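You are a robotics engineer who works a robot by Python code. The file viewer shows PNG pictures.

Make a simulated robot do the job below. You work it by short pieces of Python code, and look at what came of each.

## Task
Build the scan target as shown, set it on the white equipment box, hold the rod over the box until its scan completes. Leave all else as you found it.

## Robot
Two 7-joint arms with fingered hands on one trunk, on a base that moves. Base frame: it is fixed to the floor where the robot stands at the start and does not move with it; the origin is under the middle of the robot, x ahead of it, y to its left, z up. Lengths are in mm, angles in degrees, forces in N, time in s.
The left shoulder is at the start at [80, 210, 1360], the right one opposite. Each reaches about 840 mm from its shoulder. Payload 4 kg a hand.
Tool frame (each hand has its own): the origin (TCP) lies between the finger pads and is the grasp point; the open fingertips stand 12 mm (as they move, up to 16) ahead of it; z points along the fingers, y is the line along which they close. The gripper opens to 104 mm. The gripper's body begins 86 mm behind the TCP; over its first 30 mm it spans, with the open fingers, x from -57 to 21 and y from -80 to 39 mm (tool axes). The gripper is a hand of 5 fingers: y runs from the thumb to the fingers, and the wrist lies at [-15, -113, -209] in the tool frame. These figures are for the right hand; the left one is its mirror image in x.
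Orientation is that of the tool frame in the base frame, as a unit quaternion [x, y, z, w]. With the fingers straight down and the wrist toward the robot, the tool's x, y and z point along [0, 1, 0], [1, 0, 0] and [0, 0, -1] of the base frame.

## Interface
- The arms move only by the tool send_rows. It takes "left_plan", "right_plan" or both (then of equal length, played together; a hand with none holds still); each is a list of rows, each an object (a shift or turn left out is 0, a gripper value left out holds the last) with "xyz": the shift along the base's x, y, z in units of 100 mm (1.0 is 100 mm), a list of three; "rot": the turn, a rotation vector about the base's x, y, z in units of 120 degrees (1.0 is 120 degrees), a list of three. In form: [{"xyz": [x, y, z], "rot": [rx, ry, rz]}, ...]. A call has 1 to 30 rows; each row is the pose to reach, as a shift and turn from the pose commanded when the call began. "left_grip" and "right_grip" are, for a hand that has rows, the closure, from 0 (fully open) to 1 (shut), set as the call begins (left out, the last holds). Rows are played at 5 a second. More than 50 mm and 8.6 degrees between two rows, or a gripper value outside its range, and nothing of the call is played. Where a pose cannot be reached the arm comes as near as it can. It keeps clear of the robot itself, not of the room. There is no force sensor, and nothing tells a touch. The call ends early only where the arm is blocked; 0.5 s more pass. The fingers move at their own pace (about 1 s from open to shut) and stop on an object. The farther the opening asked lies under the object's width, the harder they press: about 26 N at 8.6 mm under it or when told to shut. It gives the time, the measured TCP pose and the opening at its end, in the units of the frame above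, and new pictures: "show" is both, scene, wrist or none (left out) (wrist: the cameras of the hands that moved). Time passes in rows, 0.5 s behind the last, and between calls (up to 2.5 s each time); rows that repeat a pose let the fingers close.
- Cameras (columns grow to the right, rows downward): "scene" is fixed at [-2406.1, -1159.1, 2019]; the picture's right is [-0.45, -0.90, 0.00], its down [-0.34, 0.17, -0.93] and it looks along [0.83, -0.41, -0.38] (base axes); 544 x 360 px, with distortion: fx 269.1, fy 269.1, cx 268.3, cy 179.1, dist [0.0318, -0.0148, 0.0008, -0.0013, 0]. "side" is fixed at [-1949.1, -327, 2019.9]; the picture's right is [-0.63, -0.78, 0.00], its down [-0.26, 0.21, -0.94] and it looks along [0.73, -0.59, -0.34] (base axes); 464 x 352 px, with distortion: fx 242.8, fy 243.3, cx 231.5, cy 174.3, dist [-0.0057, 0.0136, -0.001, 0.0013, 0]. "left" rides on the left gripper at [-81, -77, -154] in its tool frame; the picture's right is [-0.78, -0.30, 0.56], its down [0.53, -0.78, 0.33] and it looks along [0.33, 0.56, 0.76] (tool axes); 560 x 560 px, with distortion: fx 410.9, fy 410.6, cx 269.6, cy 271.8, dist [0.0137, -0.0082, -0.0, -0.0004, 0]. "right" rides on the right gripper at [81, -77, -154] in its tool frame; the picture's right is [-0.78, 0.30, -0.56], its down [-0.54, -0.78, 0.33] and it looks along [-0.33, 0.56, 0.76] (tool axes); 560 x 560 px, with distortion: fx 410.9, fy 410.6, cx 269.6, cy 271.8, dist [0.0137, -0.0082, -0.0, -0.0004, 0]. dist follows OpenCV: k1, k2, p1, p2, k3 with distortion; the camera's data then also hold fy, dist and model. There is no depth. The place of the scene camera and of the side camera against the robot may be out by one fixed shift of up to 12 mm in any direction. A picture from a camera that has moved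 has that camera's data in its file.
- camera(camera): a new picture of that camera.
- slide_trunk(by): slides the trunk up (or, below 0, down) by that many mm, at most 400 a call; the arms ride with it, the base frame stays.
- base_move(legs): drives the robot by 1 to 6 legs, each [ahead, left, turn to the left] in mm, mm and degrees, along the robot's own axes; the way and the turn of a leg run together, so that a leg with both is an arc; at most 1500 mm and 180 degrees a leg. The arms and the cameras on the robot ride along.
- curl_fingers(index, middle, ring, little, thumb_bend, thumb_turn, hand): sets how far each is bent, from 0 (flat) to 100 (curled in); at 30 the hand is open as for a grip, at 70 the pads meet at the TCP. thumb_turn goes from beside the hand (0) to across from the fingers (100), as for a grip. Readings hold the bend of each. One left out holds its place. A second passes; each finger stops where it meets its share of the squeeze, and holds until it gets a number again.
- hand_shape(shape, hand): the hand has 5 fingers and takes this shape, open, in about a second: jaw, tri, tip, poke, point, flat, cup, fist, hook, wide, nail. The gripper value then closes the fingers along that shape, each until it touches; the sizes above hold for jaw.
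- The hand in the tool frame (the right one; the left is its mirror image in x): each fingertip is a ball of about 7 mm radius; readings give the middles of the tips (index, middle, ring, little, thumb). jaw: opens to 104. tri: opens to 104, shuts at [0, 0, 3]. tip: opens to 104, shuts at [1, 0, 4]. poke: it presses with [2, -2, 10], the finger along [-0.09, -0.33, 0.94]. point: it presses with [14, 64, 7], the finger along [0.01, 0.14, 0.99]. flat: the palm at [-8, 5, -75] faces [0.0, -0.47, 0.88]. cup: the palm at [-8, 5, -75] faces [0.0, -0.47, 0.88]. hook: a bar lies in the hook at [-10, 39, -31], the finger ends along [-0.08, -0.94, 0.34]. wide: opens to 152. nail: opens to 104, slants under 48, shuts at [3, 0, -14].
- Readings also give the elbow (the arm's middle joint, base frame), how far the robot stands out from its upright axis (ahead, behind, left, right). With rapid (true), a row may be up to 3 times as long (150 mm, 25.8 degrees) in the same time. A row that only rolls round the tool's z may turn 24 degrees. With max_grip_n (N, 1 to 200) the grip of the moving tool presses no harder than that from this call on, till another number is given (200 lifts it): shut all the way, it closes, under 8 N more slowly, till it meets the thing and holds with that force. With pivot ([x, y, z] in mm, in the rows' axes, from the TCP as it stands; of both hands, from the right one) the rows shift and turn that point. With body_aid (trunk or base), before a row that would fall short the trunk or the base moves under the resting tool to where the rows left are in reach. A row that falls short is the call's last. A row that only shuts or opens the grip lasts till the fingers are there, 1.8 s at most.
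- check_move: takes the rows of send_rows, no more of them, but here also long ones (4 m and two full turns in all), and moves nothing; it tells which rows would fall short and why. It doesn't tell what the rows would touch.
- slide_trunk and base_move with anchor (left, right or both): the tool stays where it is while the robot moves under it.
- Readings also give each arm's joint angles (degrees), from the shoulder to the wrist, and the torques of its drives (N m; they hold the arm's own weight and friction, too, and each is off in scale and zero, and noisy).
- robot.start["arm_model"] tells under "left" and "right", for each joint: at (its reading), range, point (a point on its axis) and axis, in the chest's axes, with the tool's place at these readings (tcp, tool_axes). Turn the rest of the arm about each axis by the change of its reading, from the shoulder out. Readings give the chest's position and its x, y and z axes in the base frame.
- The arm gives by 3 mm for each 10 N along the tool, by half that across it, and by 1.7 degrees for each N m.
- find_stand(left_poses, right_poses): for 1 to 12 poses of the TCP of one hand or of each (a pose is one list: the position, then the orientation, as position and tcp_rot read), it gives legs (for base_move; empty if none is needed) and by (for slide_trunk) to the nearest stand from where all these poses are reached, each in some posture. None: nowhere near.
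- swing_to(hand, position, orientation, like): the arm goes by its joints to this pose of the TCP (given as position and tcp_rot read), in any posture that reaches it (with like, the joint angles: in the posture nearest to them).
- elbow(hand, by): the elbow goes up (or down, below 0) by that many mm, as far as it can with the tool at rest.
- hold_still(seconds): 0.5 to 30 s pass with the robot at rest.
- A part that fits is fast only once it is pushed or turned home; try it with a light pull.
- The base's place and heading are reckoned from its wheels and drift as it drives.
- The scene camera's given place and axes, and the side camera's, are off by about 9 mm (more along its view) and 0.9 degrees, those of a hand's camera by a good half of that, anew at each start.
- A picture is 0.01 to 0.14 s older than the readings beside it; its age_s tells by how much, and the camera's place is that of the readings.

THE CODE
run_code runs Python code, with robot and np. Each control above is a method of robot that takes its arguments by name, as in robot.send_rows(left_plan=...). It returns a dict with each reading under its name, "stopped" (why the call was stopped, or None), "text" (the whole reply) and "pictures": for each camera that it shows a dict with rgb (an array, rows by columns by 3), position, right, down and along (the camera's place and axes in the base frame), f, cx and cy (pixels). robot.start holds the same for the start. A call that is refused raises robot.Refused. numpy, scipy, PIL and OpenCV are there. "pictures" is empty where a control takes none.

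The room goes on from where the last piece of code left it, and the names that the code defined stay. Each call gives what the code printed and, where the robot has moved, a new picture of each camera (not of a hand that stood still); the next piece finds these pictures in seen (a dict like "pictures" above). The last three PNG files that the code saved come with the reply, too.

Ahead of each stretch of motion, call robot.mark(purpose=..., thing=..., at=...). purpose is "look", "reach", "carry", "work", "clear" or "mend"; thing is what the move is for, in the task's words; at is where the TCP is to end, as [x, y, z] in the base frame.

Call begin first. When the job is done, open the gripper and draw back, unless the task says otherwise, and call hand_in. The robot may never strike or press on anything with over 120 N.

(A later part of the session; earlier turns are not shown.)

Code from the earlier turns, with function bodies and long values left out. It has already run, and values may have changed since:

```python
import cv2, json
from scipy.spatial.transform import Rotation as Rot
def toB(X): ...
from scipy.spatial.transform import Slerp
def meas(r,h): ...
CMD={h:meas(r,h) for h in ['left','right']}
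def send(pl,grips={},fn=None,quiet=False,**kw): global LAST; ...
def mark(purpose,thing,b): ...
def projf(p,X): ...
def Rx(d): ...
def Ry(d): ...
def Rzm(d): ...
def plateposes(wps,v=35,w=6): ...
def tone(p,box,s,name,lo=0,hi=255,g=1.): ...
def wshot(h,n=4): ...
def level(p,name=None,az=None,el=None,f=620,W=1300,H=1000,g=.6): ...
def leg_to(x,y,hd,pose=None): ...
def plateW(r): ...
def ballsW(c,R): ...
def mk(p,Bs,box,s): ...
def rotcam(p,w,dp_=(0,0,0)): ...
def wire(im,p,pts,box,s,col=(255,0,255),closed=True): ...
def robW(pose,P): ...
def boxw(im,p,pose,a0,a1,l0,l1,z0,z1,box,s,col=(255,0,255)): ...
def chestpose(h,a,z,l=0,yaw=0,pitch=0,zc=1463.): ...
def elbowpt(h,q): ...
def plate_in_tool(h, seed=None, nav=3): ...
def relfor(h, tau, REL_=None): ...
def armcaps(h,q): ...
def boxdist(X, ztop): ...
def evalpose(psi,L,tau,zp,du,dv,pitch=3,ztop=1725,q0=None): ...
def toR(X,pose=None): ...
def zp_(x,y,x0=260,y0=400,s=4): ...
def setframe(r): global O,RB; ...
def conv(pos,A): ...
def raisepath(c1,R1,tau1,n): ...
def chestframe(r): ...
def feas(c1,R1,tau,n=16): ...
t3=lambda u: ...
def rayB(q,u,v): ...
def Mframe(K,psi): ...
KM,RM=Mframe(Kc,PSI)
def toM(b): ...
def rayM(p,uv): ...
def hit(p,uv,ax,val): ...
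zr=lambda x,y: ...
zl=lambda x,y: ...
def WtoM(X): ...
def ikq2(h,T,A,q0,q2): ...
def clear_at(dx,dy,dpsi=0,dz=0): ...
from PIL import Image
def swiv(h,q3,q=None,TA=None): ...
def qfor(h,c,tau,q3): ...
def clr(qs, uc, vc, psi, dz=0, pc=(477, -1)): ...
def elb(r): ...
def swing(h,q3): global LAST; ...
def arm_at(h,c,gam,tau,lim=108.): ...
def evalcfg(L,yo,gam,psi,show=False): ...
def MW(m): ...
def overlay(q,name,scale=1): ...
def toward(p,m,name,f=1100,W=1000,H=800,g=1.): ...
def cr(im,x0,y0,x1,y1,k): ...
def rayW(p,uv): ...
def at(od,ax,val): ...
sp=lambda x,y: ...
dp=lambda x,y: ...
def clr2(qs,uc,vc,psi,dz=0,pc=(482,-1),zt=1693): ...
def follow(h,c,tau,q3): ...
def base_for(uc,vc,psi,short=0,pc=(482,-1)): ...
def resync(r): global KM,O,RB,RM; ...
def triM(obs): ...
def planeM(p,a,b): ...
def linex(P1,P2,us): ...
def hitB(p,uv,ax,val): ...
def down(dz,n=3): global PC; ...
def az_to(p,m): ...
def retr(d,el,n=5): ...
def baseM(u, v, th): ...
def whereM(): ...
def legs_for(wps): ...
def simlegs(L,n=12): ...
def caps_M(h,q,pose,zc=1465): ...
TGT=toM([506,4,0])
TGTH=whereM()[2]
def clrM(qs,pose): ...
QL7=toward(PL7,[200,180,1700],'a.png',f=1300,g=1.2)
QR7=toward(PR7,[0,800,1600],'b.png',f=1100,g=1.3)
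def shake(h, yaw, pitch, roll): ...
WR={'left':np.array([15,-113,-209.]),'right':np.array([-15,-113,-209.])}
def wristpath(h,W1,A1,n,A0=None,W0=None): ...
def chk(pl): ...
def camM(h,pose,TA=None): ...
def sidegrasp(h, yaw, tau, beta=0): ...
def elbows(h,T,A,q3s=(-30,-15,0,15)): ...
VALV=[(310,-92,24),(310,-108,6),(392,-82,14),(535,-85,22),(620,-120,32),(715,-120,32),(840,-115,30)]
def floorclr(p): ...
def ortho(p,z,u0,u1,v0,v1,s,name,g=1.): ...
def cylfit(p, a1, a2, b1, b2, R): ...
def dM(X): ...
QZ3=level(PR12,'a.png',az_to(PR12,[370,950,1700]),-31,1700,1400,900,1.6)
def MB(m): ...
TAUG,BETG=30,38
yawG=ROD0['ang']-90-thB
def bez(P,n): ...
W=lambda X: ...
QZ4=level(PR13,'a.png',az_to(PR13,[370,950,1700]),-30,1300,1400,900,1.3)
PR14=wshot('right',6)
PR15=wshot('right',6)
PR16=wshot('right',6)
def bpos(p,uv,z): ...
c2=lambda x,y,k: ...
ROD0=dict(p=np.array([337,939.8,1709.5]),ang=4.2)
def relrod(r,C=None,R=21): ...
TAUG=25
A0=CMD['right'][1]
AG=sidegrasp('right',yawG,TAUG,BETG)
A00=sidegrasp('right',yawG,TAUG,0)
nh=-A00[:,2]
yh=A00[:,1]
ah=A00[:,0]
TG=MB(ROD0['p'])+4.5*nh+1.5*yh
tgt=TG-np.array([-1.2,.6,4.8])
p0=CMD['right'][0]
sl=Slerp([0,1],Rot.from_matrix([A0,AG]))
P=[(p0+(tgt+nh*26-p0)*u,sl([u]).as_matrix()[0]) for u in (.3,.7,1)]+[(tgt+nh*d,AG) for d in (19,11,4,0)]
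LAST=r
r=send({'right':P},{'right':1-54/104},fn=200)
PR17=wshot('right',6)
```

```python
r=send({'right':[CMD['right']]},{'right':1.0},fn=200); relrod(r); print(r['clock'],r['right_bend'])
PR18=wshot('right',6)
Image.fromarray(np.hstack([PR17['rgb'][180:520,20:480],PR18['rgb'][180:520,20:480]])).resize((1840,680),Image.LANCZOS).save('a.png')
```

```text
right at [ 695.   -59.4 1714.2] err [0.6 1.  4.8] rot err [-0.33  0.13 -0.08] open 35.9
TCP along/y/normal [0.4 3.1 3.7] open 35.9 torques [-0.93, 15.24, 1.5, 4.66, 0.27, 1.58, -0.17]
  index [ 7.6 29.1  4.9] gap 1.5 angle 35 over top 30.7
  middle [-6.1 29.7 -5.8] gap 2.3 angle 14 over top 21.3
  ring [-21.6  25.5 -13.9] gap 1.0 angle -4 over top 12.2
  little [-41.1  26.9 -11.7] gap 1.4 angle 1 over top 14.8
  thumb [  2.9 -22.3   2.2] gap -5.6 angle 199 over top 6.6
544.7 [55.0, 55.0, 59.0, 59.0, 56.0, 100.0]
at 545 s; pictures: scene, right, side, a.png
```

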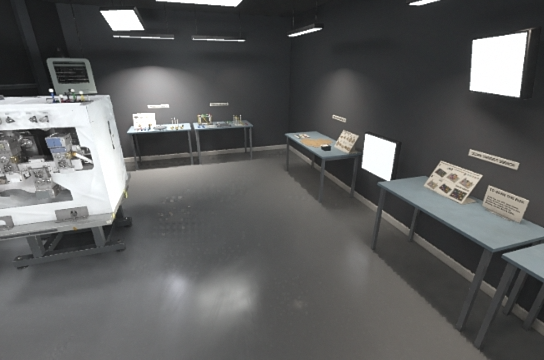

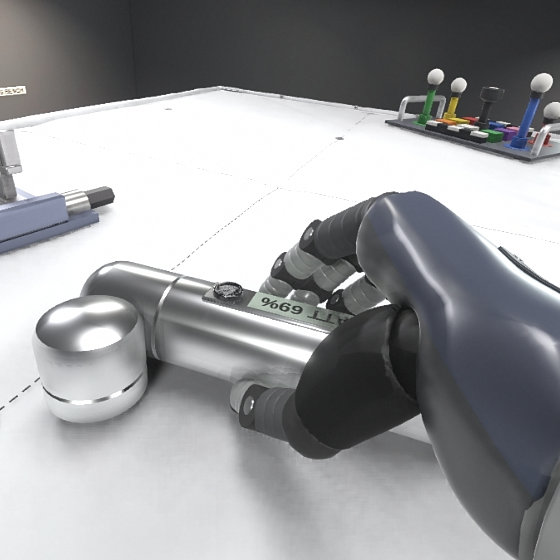

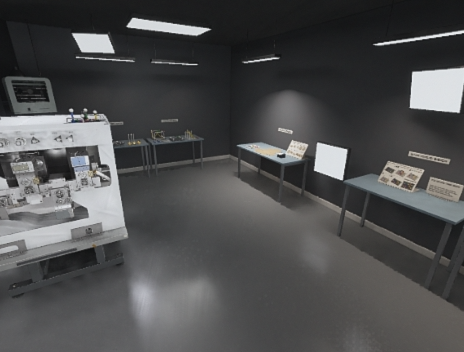

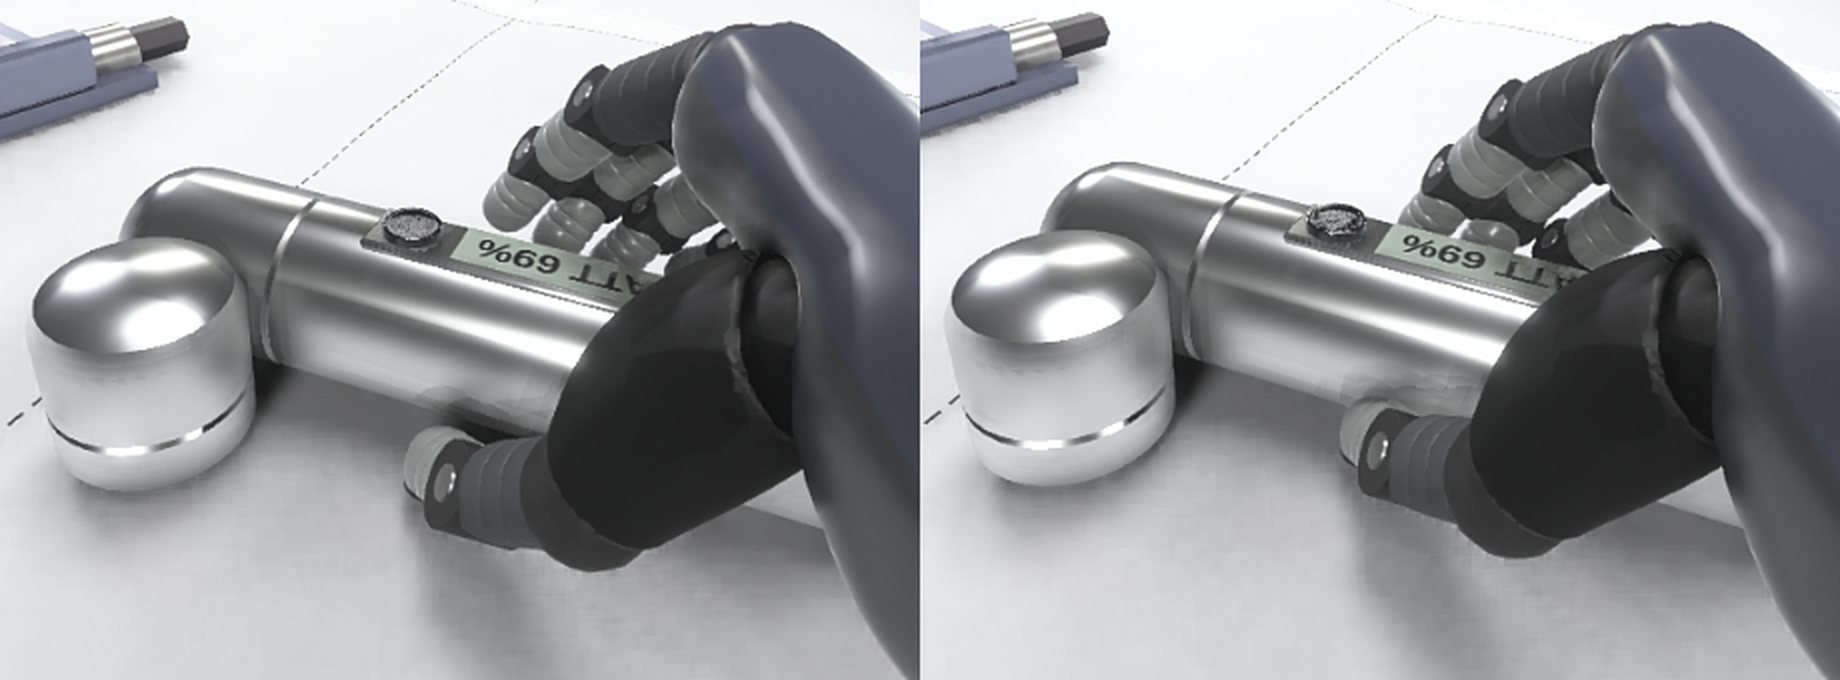

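```python
GRASP=dict(cmd=(CMD['right'][0].copy(),CMD['right'][1].copy()),meas=meas(LAST,'right'),where=whereM(),KM=KM.copy(),RM=RM.copy(),pic=PR18,picopen=PR17)
p0=CMD['right'][0]
robot.mark(purpose='carry',thing='the rod, to hold it over the box beside the target',at=[float(x) for x in MW([120,430,1830]).round()])
r=send({'right':[(p0+[-x,0,z],AG) for x,z in ((0,4),(0,10),(1,17),(3,24),(4,28))]}); print(r['right_bend'],r['right_fingertips'],r['right_opening'],r['right_joint torques'])
PR19=wshot('right',6)
Image.fromarray(np.hstack([PR18['rgb'][180:520,20:480],PR19['rgb'][180:520,20:480]])).resize((1840,680),Image.LANCZOS).save('a.png')
```

```text
right at [ 693.   -60.1 1732.7] err [ 2.7  0.3 -4.7] rot err [-0.31  0.17 -0.19] open 33.3
[55.0, 56.0, 60.0, 61.0, 55.0, 100.0] [[5.5, 25.7, 4.2], [-10.4, 24.4, 3.3], [-27.3, 21.0, 0.0], [-42.8, 20.2, -11.7], [-0.2, -26.3, 3.5]] 33.3 [-1.15, 16.57, 1.76, 6.19, 0.54, 2.31, -0.04]
at 546 s; pictures: scene, right, side, a.png
```

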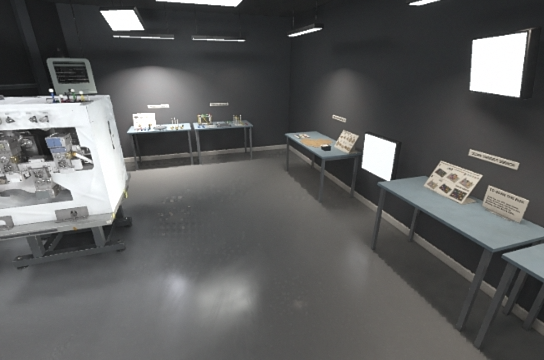

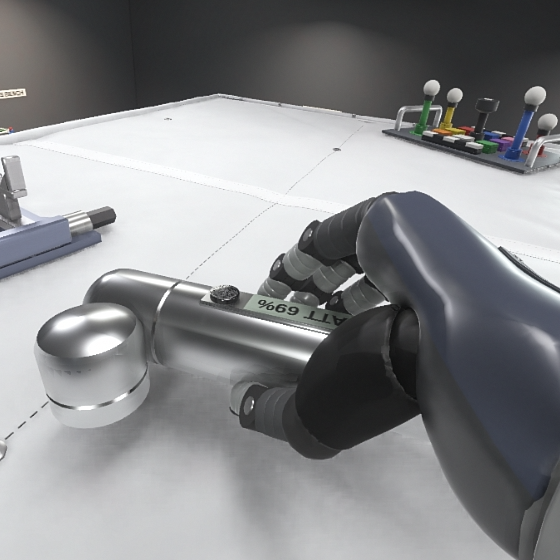

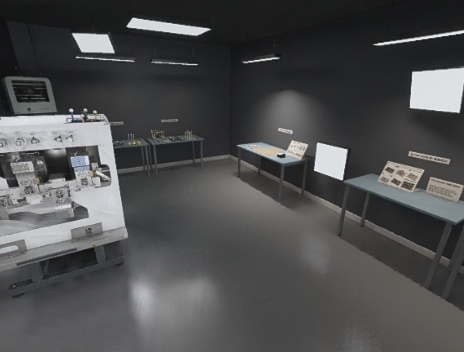

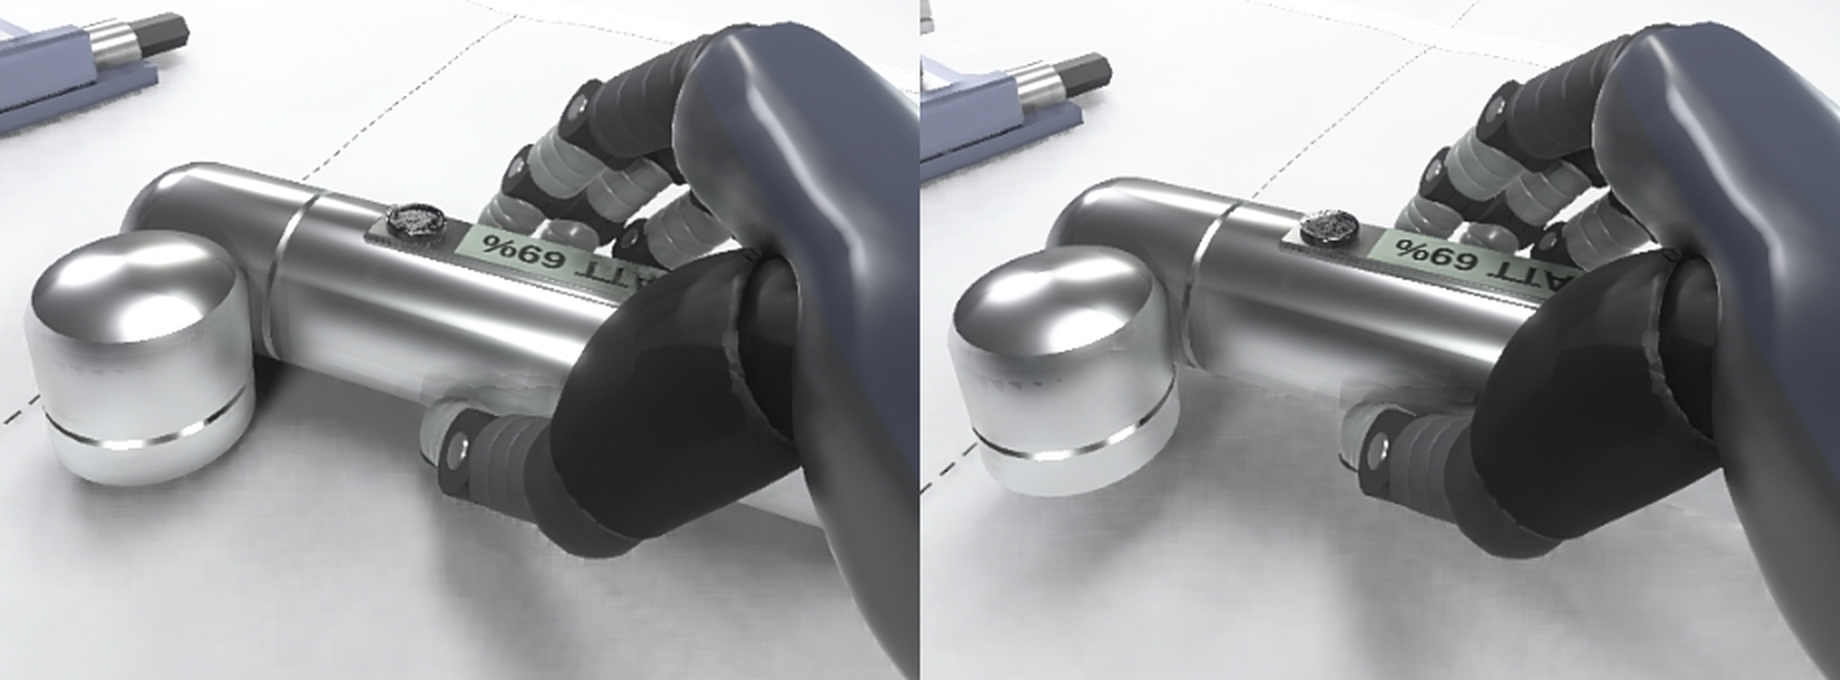

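```python
pm,am=GRASP['meas']; Cg=MB(ROD0['p'])+3.5*yh; outw=np.cross(ah,[0,0,1.])*-1; outw*=np.sign(-outw[0])
RODT=dict(C=am.T@(Cg-pm),a=am.T@ah,up=am.T@np.array([0,0,1.]),lens=am.T@(Cg+68*ah+37*outw-[0,0,22]-pm),tip=am.T@(Cg-170*ah-pm))
print({k:v.round(2) for k,v in RODT.items()})
def scanpose(W,yaw,tilt):
    d=AG@(RODT['lens']-WR['right']); d[2]=0; d/=np.linalg.norm(d); az=np.degrees(np.arctan2(d[1],d[0]))
    A=Rzm(yaw)@Ry(-tilt)@Rzm(-az)@AG; return np.array(W,float),A
for W in ((385,-205,1865),(380,-205,1872),(370,-205,1878),(400,-205,1868),(360,-205,1882)):
    W1,A1=scanpose(W,8,11); P=wristpath('right',W1,A1,14); T=P[-1][0]
    print(W,'TCP',T.round(),'lens',(T+A1@RODT['lens']).round(),'tip',(T+A1@RODT['tip']).round(),chk({'right':P})[:130])
```

```text
{'C': array([-2.64,  0.39,  2.68]), 'a': array([0.79, 0.  , 0.61]), 'up': array([ 0.55,  0.42, -0.72]), 'lens': array([ 48.55, -42.35,  47.74]), 'tip': array([-137.21,    0.19, -101.19])}
(385, -205, 1865) TCP [ 615. -239. 1813.] lens [ 647. -168. 1796.] tip [ 490. -351. 1782.] every row is in reach
(380, -205, 1872) TCP [ 610. -239. 1820.] lens [ 642. -168. 1803.] tip [ 485. -351. 1789.] every row is in reach
(370, -205, 1878) TCP [ 600. -239. 1826.] lens [ 632. -168. 1809.] tip [ 475. -351. 1795.] right hand would fall short: row 14 (row 14: the arm would meet the robot's body; short by 5.0 mm and 1.0 degrees; no clear postur
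(400, -205, 1868) TCP [ 630. -239. 1816.] lens [ 662. -168. 1799.] tip [ 505. -351. 1785.] every row is in reach
(360, -205, 1882) TCP [ 590. -239. 1830.] lens [ 622. -168. 1813.] tip [ 465. -351. 1799.] right hand would fall short: row 13, 14 (row 13: the arm would meet the robot's body; short by 11.0 mm and 2.0 degrees; no clear p
at 546 s; pictures: scene, side
```

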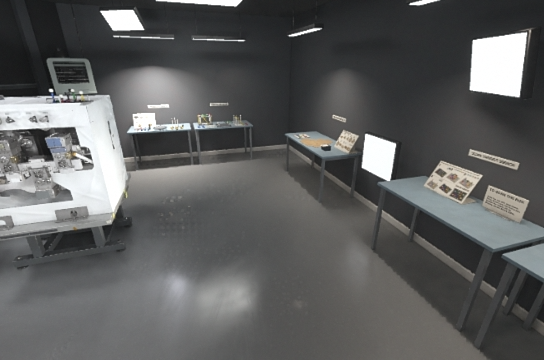

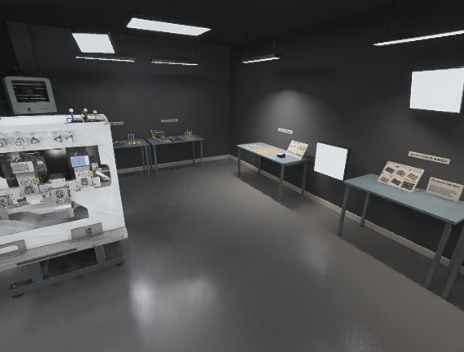

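```python
W1,A1=scanpose((380,-205,1871),8,13); P=wristpath('right',W1,A1,12); print(chk({'right':P})[:200],[round(min((p+a@RODT['tip'])[2]-10,(p+a@RODT['lens'])[2])) for p,a in P])
r=send({'right':P}); elb(r); print(r['right_bend'],r['right_fingertips'],r['right_opening'],r['right_joint torques'])
def lensM(r):
    pm,am=meas(r,'right'); return toM(pm+am@RODT['lens']).round(),np.degrees(np.arccos((am@RODT['up'])[2])).round(1)
print(lensM(r))
PR20=wshot('right',6)
Image.fromarray(np.hstack([PR19['rgb'][180:520,20:480],PR20['rgb'][180:520,20:480]])).resize((1840,680),Image.LANCZOS).save('a.png')
```

```text
every row is in reach [1717, 1725, 1734, 1743, 1750, 1756, 1761, 1766, 1770, 1775, 1779, 1781]
right at [ 611.4 -239.1 1822.6] err [-0.1  0.  -4.6] rot err [-0.13  0.42 -0.04] open 33.1
left [20.1, 111.0, -13.7, 67.9, -8.4, -112.5, 102.9] [ 340.  310. 1560.]
right [8.8, 114.5, -12.4, 59.6, -1.6, -91.9, 53.1] [ 352. -259. 1572.]
[55.0, 56.0, 60.0, 61.0, 55.0, 100.0] [[5.5, 25.7, 4.2], [-10.4, 24.4, 3.3], [-27.3, 21.0, 0.0], [-42.8, 20.2, -11.7], [-0.2, -26.3, 3.5]] 33.1 [-1.06, 14.45, 1.1, 2.39, -0.66, 2.48, -0.04]
(array([ 225.,  980., 1807.]), np.float64(12.9))
at 549 s; pictures: scene, right, side, a.png
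```

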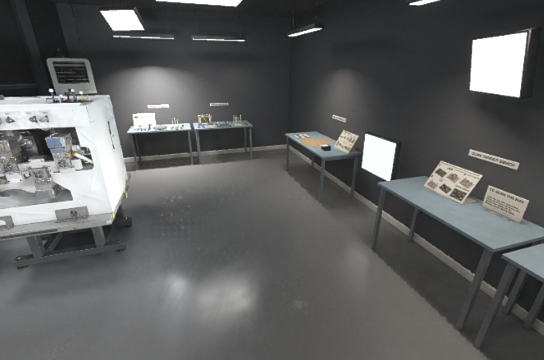

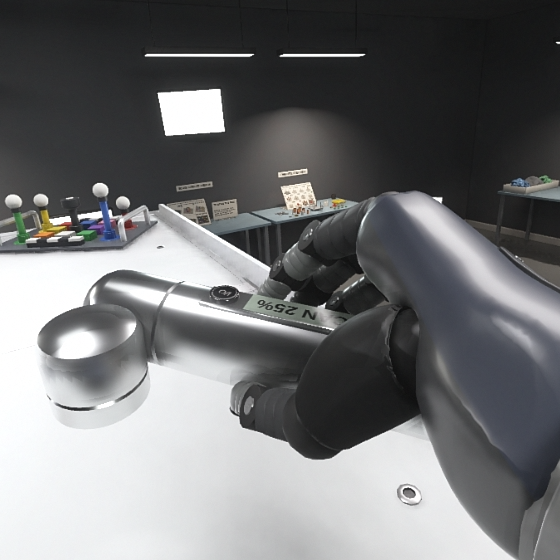

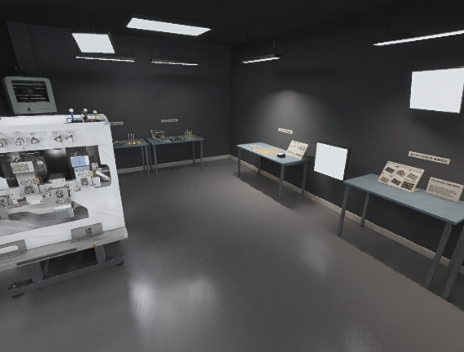

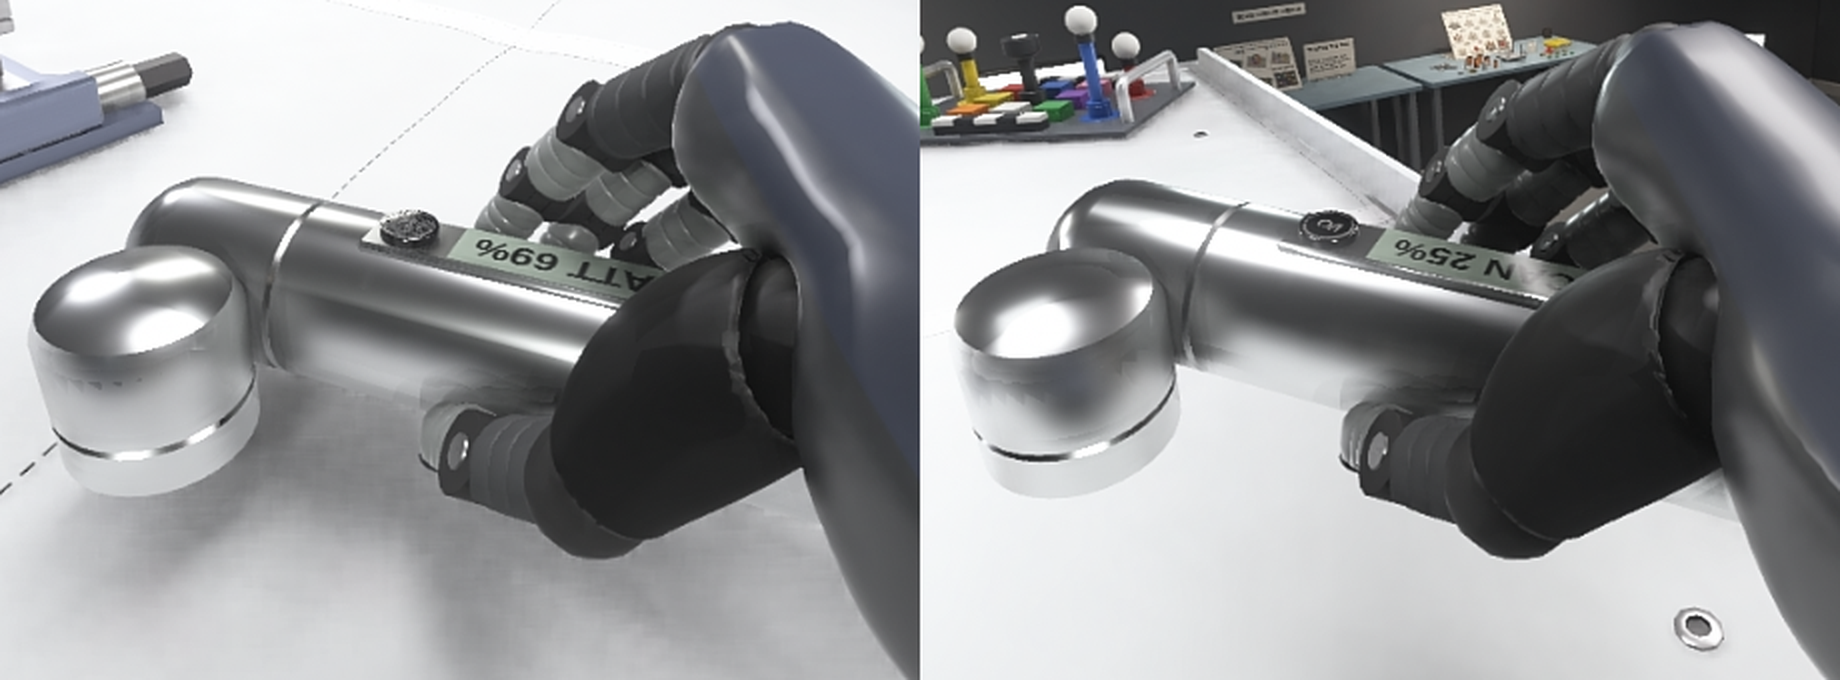

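```python
qs={h:np.array(LAST[h+'_joint angles']) for h in ('left','right')}
pm,am=meas(LAST,'right'); lensB=pm+am@RODT['lens']; tipB=pm+am@RODT['tip']
L=legs_for([(-60,1850,-72),(-640,1600,-35),(-790,720,0)]); print(np.round(L))
for p in simlegs(L,4): print(np.round(p),clrM(qs,p),floorclr(p),'lens',(Rzm(p[2])@lensB+[p[0],p[1],0])[:2].round())
```

```text
[[-289. -351.   13.]
 [-145. -628.   37.]
 [ 124. -901.   35.]]
[ 245. 1698.  -82.] {'left': [103, 736, 994, 161], 'right': [116, 278, 687, 417]} [746, 106, 138] lens [ 168. 1037.]
[ 146. 1755.  -79.] {'left': [174, 723, 1031, 244], 'right': [102, 301, 742, 500]} [635, 127, 195] lens [ 108. 1090.]
[  44. 1805.  -75.] {'left': [248, 720, 1072, 324], 'right': [108, 334, 797, 572]} [525, 154, 245] lens [  45. 1139.]
[ -60. 1850.  -72.] {'left': [320, 727, 1116, 404], 'right': [147, 367, 853, 648]} [418, 188, 290] lens [ -21. 1185.]
[-219. 1823.  -63.] {'left': [380, 722, 1152, 490], 'right': [170, 349, 844, 692]} [318, 312, 266] lens [ -73. 1173.]
[-371. 1771.  -54.] {'left': [422, 717, 1181, 577], 'right': [200, 331, 830, 733]} [247, 451, 253] lens [-123. 1153.]
[-513. 1695.  -44.] {'left': [447, 712, 1202, 662], 'right': [235, 315, 811, 768]} [242, 601, 260] lens [-169. 1125.]
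[-641. 1597.  -35.] {'left': [449, 706, 1215, 743], 'right': [265, 302, 786, 799]} [307, 758, 287] lens [-210. 1090.]
[-729. 1387.  -26.] {'left': [348, 592, 1116, 739], 'right': [272, 251, 668, 806]} [513, 975, 283] lens [-226.  951.]
[-784. 1166.  -18.] {'left': [258, 478, 1010, 741], 'right': [258, 234, 547, 795]} [736, 1178, 324] lens [-220.  812.]
[-805.  940.   -9.] {'left': [205, 373, 899, 748], 'right': [225, 213, 427, 784]} [964, 1364, 345] lens [-194.  676.]
[-792.  713.   -0.] {'left': [205, 275, 783, 759], 'right': [176, 218, 304, 779]} [1189, 1528, 332] lens [-147.  545.]
at 549 s; pictures: none, as the robot has not moved
```

```python
robot.mark(purpose='carry',thing='the rod, to hold it over the box beside the target',at=[float(x) for x in MW([70,410,1823]).round()])
r=robot.base_move(legs=L); LAST=r; print(r['stopped'],r['clock'],r['robot x, y, heading']); resync(r); print(whereM(),r['right_opening'],r['right_fingertips'],lensM(r))
PR21=wshot('right',6); PL21=wshot('left',4)
def overlay2(p,name,s=2):
    im=np.array(Image.fromarray(p['rgb']).resize((560*s,560*s),Image.LANCZOS))
    cs=[TGT+Rzm(TGTH)@[a,l,1696] for a,l in ((-105,150),(105,150),(105,-150),(-105,-150))]
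    E=[((-15,25,1709),(-15,1109,1709)),((-15,0,1688),(900,0,1688)),((-15,1109,1688),(900,1109,1688))]+[(cs[i],cs[(i+1)%4]) for i in range(4)]
    for a,b in E:
        X=MW(np.linspace(a,b,30)); X=X[(X-p['position'])@p['along']>50]
        for u,v in projf(p,X):
            if abs(u)<5000 and abs(v)<5000: cv2.circle(im,(int(round(u*s+.5)),int(round(v*s+.5))),1,(255,0,0),-1)
    for vv,ut,_ in VALV:
        u,v=projf(p,MW([ut,vv,1598]))[0]
        if abs(u)<5000 and abs(v)<5000: cv2.circle(im,(int(u*s),int(v*s)),5,(0,200,0),1)
    Image.fromarray(im).save(name)
overlay2(PR21,'a.png'); overlay2(PL21,'b.png')
```

```text
None 560.8 [-172.1, -23.9, -10.3]
[-772.5  728.9    1.4] 33.2 [[5.5, 25.7, 4.2], [-10.4, 24.4, 3.3], [-27.3, 21.0, 0.0], [-42.8, 20.2, -11.7], [0.7, -26.0, 3.0]] (array([-122.,  577., 1806.]), np.float64(13.0))
at 561 s; pictures: scene, right, left, side, a.png, b.png
```

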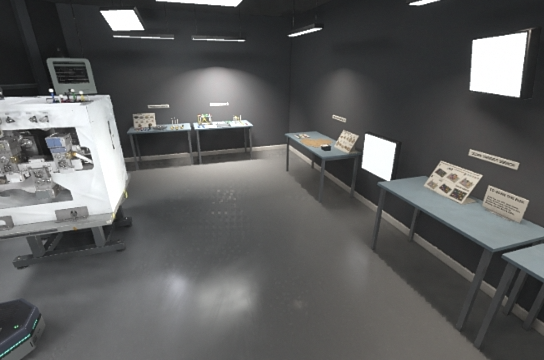

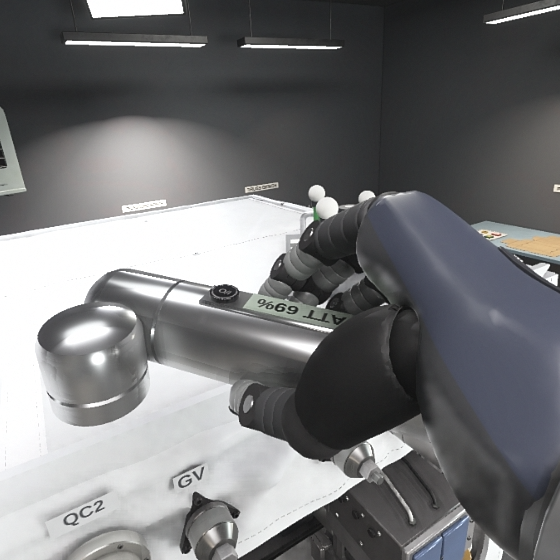

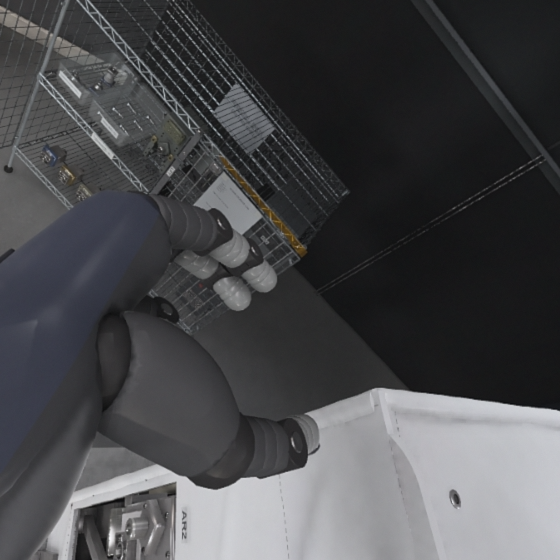

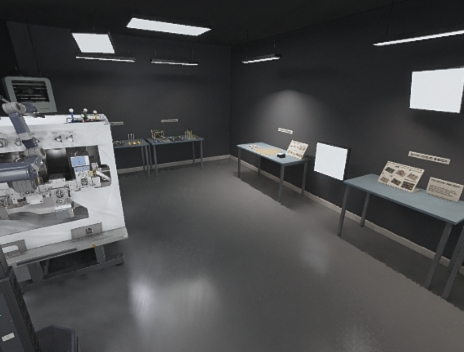

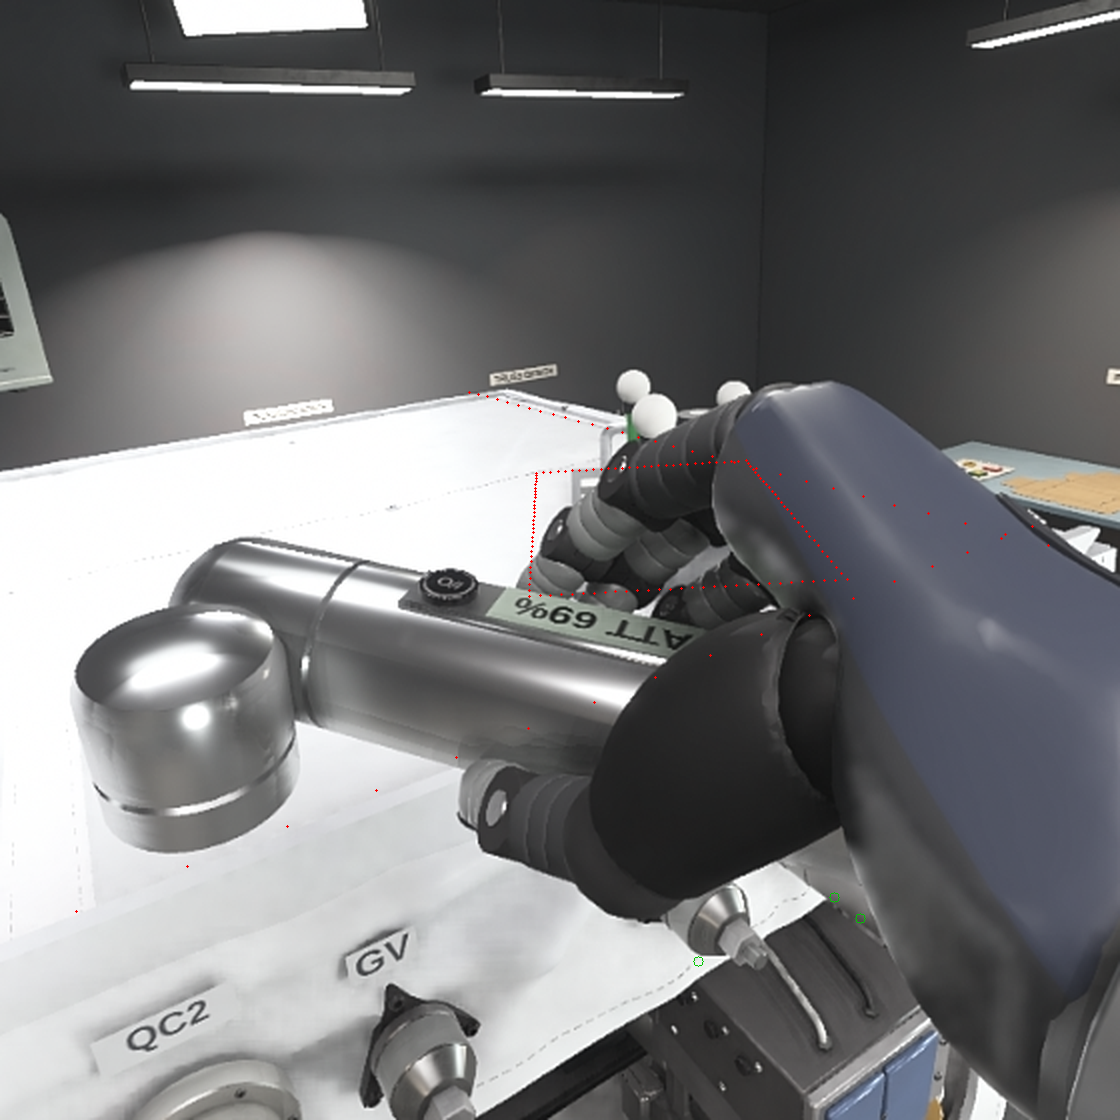

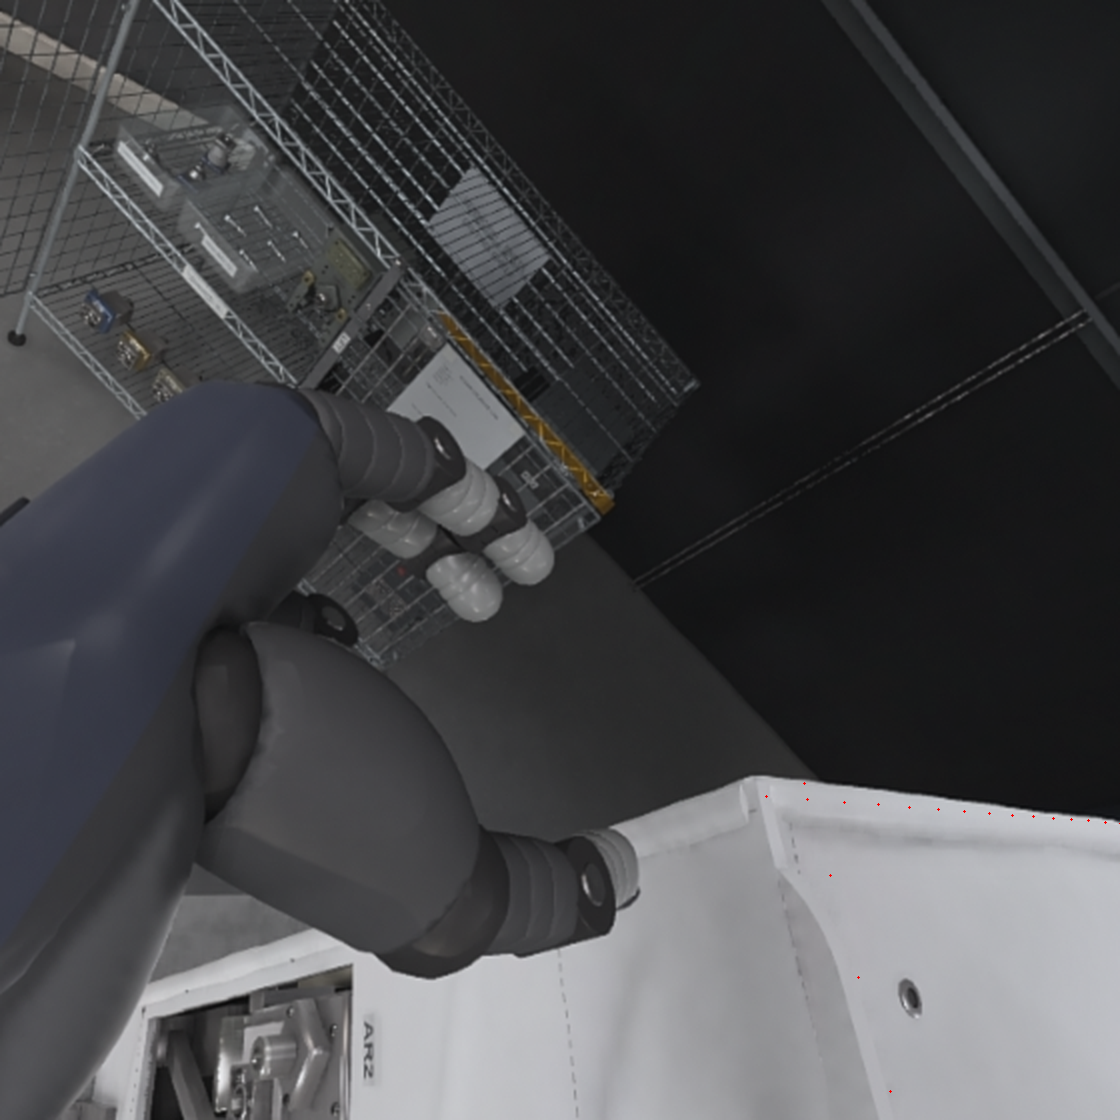

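```python
print('FV2 tip',bpos(PR21,(377,480),1600),'GV base',bpos(PR21,(207,520),1600),'lip',[bpos(PR21,uv,1709).tolist() for uv in ((0,492),(215,402))],'lip left cam',[bpos(PL21,uv,1709).tolist() for uv in ((440,555),(415,475))],'corner',bpos(PL21,(376,388),1690))
print('blue ball',bpos(PR21,(327,208),1800),'green',bpos(PR21,(317,193),1800))
# earlier reference for the same valve, from the first stand
print('ref FV2',triM([(QL7,(185,682)),(QR7,(590,542))]))
```

```text
FV2 tip [ -97.3  371.4 1600. ] GV base [ -43.7  519.7 1600. ] lip [[-35.8, 646.0, 1709.0], [-37.6, 496.2, 1709.0]] lip left cam [[-24.2, 992.3, 1709.0], [-28.6, 1044.2, 1709.0]] corner [ -24.1 1116.5 1690. ]
blue ball [ 133.9  238.3 1800. ] green [ 233.3  178.  1800. ]
ref FV2 (array([ -69.3,  380.2, 1594.2]), [np.float64(0.4), np.float64(0.4)])
at 561 s; pictures: none, as the robot has not moved
```

```python
KM_odo=KM.copy(); SHIFT=np.array([-14,-20,0.]); KM=KM+RM@SHIFT; VL=1136
W1,A1=scanpose((384,-205,1870),-10,13); P=wristpath('right',W1,A1,4); print(chk({'right':P})[:200])
r=send({'right':P}); elb(r); print(r['right_fingertips'],lensM(r))
qs={h:np.array(LAST[h+'_joint angles']) for h in ('left','right')}
pm,am=meas(r,'right'); lensB=pm+am@RODT['lens']; eB=toB(r['right_elbow'])
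for th in (0,3):
    b=np.array([-174,463,0])-Rzm(th)@eB; p=(b[0],b[1],th); print(np.round(p),clrM(qs,p),'lens',(Rzm(th)@lensB+[p[0],p[1],0]).round())
```

```text
every row is in reach
right at [ 594.9 -306.4 1825.8] err [ 1.2  2.6 -0.4] rot err [-0.13  0.56 -0.12] open 33.2
left [20.1, 111.0, -13.7, 67.9, -8.4, -112.4, 102.9] [ 342.  315. 1557.]
right [0.8, 114.1, -2.5, 57.9, -32.6, -91.4, 47.8] [ 358. -216. 1572.]
[[5.5, 25.7, 4.2], [-10.4, 24.4, 3.3], [-27.3, 21.0, 0.0], [-42.8, 20.2, -11.7], [0.1, -26.4, 2.3]] (array([-104.,  516., 1809.]), np.float64(12.8))
[-532.  679.    0.] {'left': [44, 90, 618, 498], 'right': [103, 55, 47, 645]} lens [ 116.  430. 1809.]
[-543.  660.    3.] {'left': [42, 106, 629, 530], 'right': [103, 55, 49, 633]} lens [ 117.  445. 1809.]
at 562 s; pictures: scene, right, side
```

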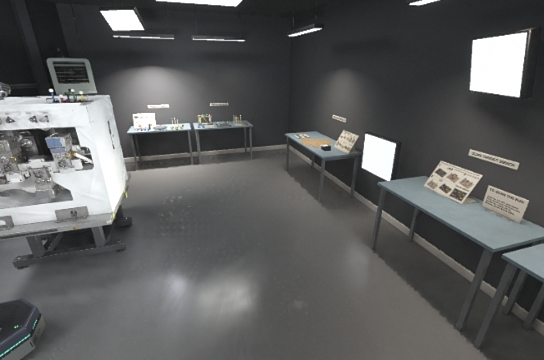

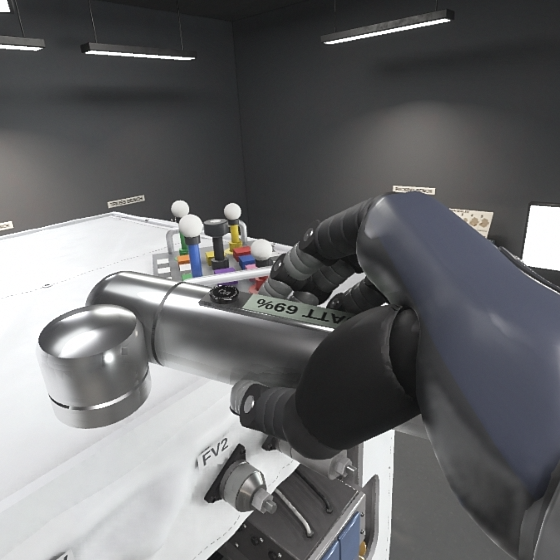

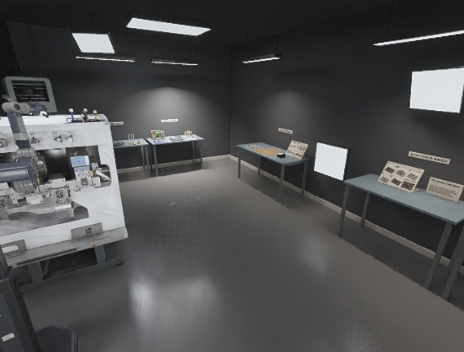

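```python
print(bpos(PR21,(377,480),1600))
L=legs_for([(-535,690,0.5)]); print(np.round(L))
r=robot.base_move(legs=L); LAST=r; print(r['stopped'],r['clock'],r['robot x, y, heading']); resync(r); print(whereM(),r['right_opening'],lensM(r))
PR22=wshot('right',3)
robot.mark(purpose='work',thing='hold the rod still over the box, beside the target, until its scan completes',at=[float(x) for x in r['right_position']])
r=robot.hold_still(seconds=2.5); LAST=r; print(r['clock'])
PR23=wshot('right',3)
Image.fromarray(np.hstack([np.rot90(p['rgb'][260:360,200:380],2) for p in (PR22,PR23)])).resize((1440,400),Image.LANCZOS).save('a.png')
```

```text
[ -83.3  391.4 1600. ]
[[223. -63.  -1.]]
None 565.2 [35.9, -128.3, -11.4]
[-532.8  691.3    0.3] 33.2 (array([ 116.,  444., 1807.]), np.float64(12.7))
567.7
at 568 s; pictures: scene, right, left, side, a.png
```

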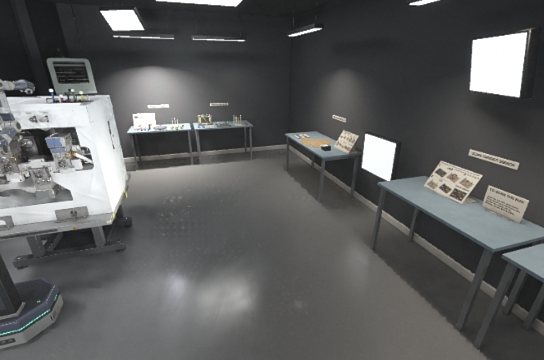

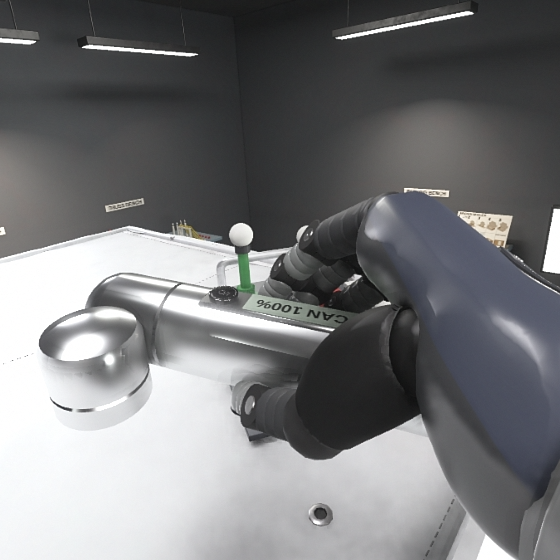

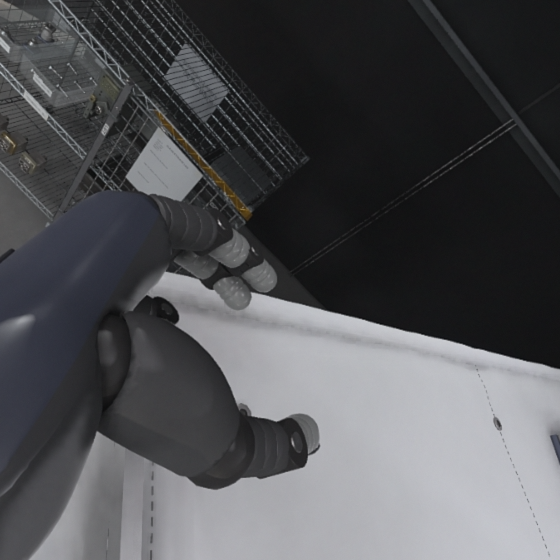

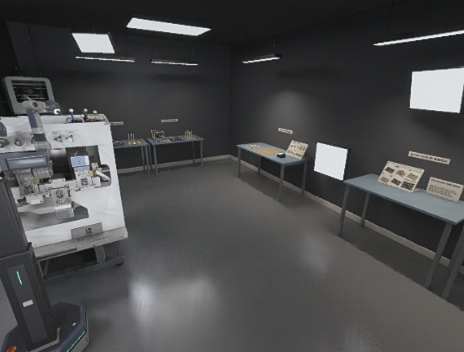

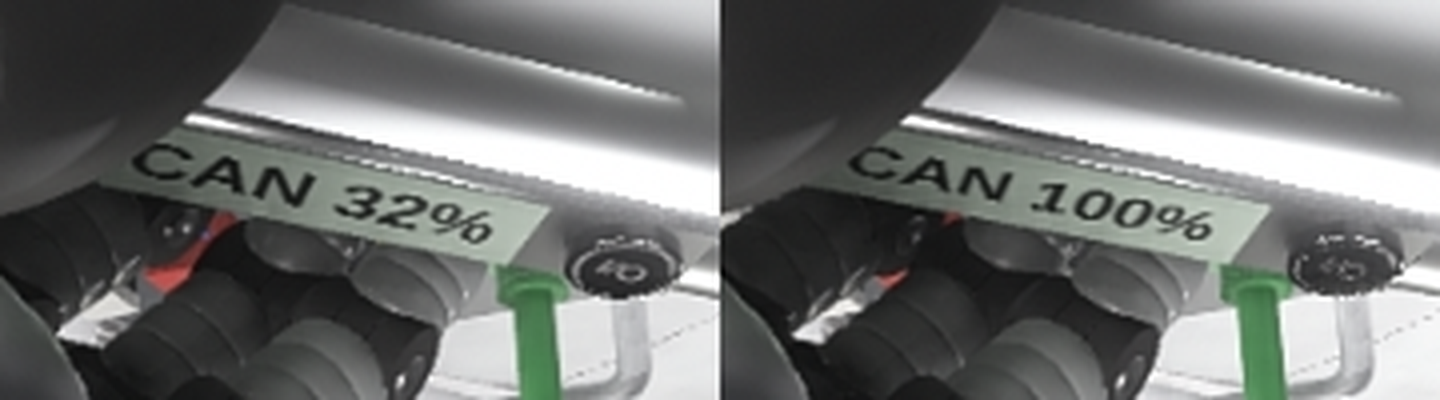

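```python
qs={h:np.array(LAST[h+'_joint angles']) for h in ('left','right')}
KMs=KM.copy(); KMo=KM-RM@SHIFT
KM=KMo; stand=baseM(*GRASP['where']); KM=KMs
def legs2(wps):
    pose=LAST['robot x, y, heading']; L=[]
    for t in [baseM(*w) for w in wps]+[stand]: L.append(leg_to(*t,pose=pose)); pose=t
    return L
L=legs2([(-760,1150,-10),(-260,1820,-60)]); print(np.round(L))
for p in simlegs(L,5): print(np.round(p),clrM(qs,p),floorclr(p))
```

```text
[[-265.  440.  -10.]
 [  29.  869.  -50.]
 [ 344.  544.  -25.]]
[-585.  780.   -2.] {'left': [43, 187, 717, 550], 'right': [98, 71, 144, 641]} [1126, 1342, 125]
[-633.  871.   -4.] {'left': [80, 272, 805, 603], 'right': [108, 121, 235, 657]} [1032, 1305, 173]
[-678.  963.   -6.] {'left': [143, 357, 892, 660], 'right': [138, 175, 326, 682]} [938, 1264, 218]
[-720. 1056.   -8.] {'left': [217, 441, 979, 718], 'right': [178, 191, 418, 715]} [844, 1220, 260]
[-759. 1152.  -10.] {'left': [293, 525, 1064, 778], 'right': [222, 212, 509, 754]} [749, 1173, 299]
[-709. 1318.  -20.] {'left': [320, 583, 1107, 736], 'right': [248, 229, 590, 780]} [582, 1014, 252]
[-630. 1473.  -30.] {'left': [352, 637, 1142, 689], 'right': [262, 246, 666, 796]} [431, 845, 216]
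[-526. 1613.  -40.] {'left': [387, 674, 1167, 638], 'right': [259, 274, 738, 796]} [316, 671, 208]
[-399. 1732.  -50.] {'left': [394, 708, 1178, 584], 'right': [243, 313, 804, 781]} [263, 498, 228]
[-253. 1827.  -60.] {'left': [384, 740, 1180, 528], 'right': [217, 358, 864, 750]} [290, 331, 274]
[-125. 1816.  -65.] {'left': [325, 734, 1141, 440], 'right': [158, 335, 828, 669]} [392, 256, 256]
[   2. 1794.  -70.] {'left': [257, 736, 1102, 360], 'right': [113, 319, 792, 588]} [501, 190, 234]
[ 127. 1761.  -75.] {'left': [182, 747, 1065, 280], 'right': [98, 303, 754, 506]} [616, 135, 201]
[ 248. 1717.  -80.] {'left': [108, 764, 1030, 193], 'right': [106, 285, 716, 425]} [736, 90, 157]
[ 364. 1662.  -85.] {'left': [62, 780, 991, 110], 'right': [103, 276, 677, 345]} [859, 55, 102]
at 568 s; pictures: none, as the robot has not moved
```

```python
KM=KMo; VL=1109
robot.mark(purpose='carry',thing='the rod, back to where it lay on the box',at=[float(x) for x in MW([337,940,1714]).round()])
r=robot.base_move(legs=L); LAST=r; print(r['stopped'],r['clock'],r['robot x, y, heading']); resync(r); print(whereM(),r['right_opening'],r['right_fingertips'],lensM(r))
PR24=wshot('right',8); PL24=wshot('left',6)
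overlay2(PR24,'a.png')
```

```text
None 578.8 [1090.1, 595.7, -98.9]
[ 327.2 1594.4  -87.1] 32.7 [[5.5, 25.7, 4.2], [-10.4, 24.4, 3.3], [-28.2, 19.5, 0.2], [-42.8, 20.2, -11.7], [1.0, -25.9, 3.0]] (array([ 110.,  934., 1808.]), np.float64(12.9))
at 579 s; pictures: scene, right, left, side, a.png
```

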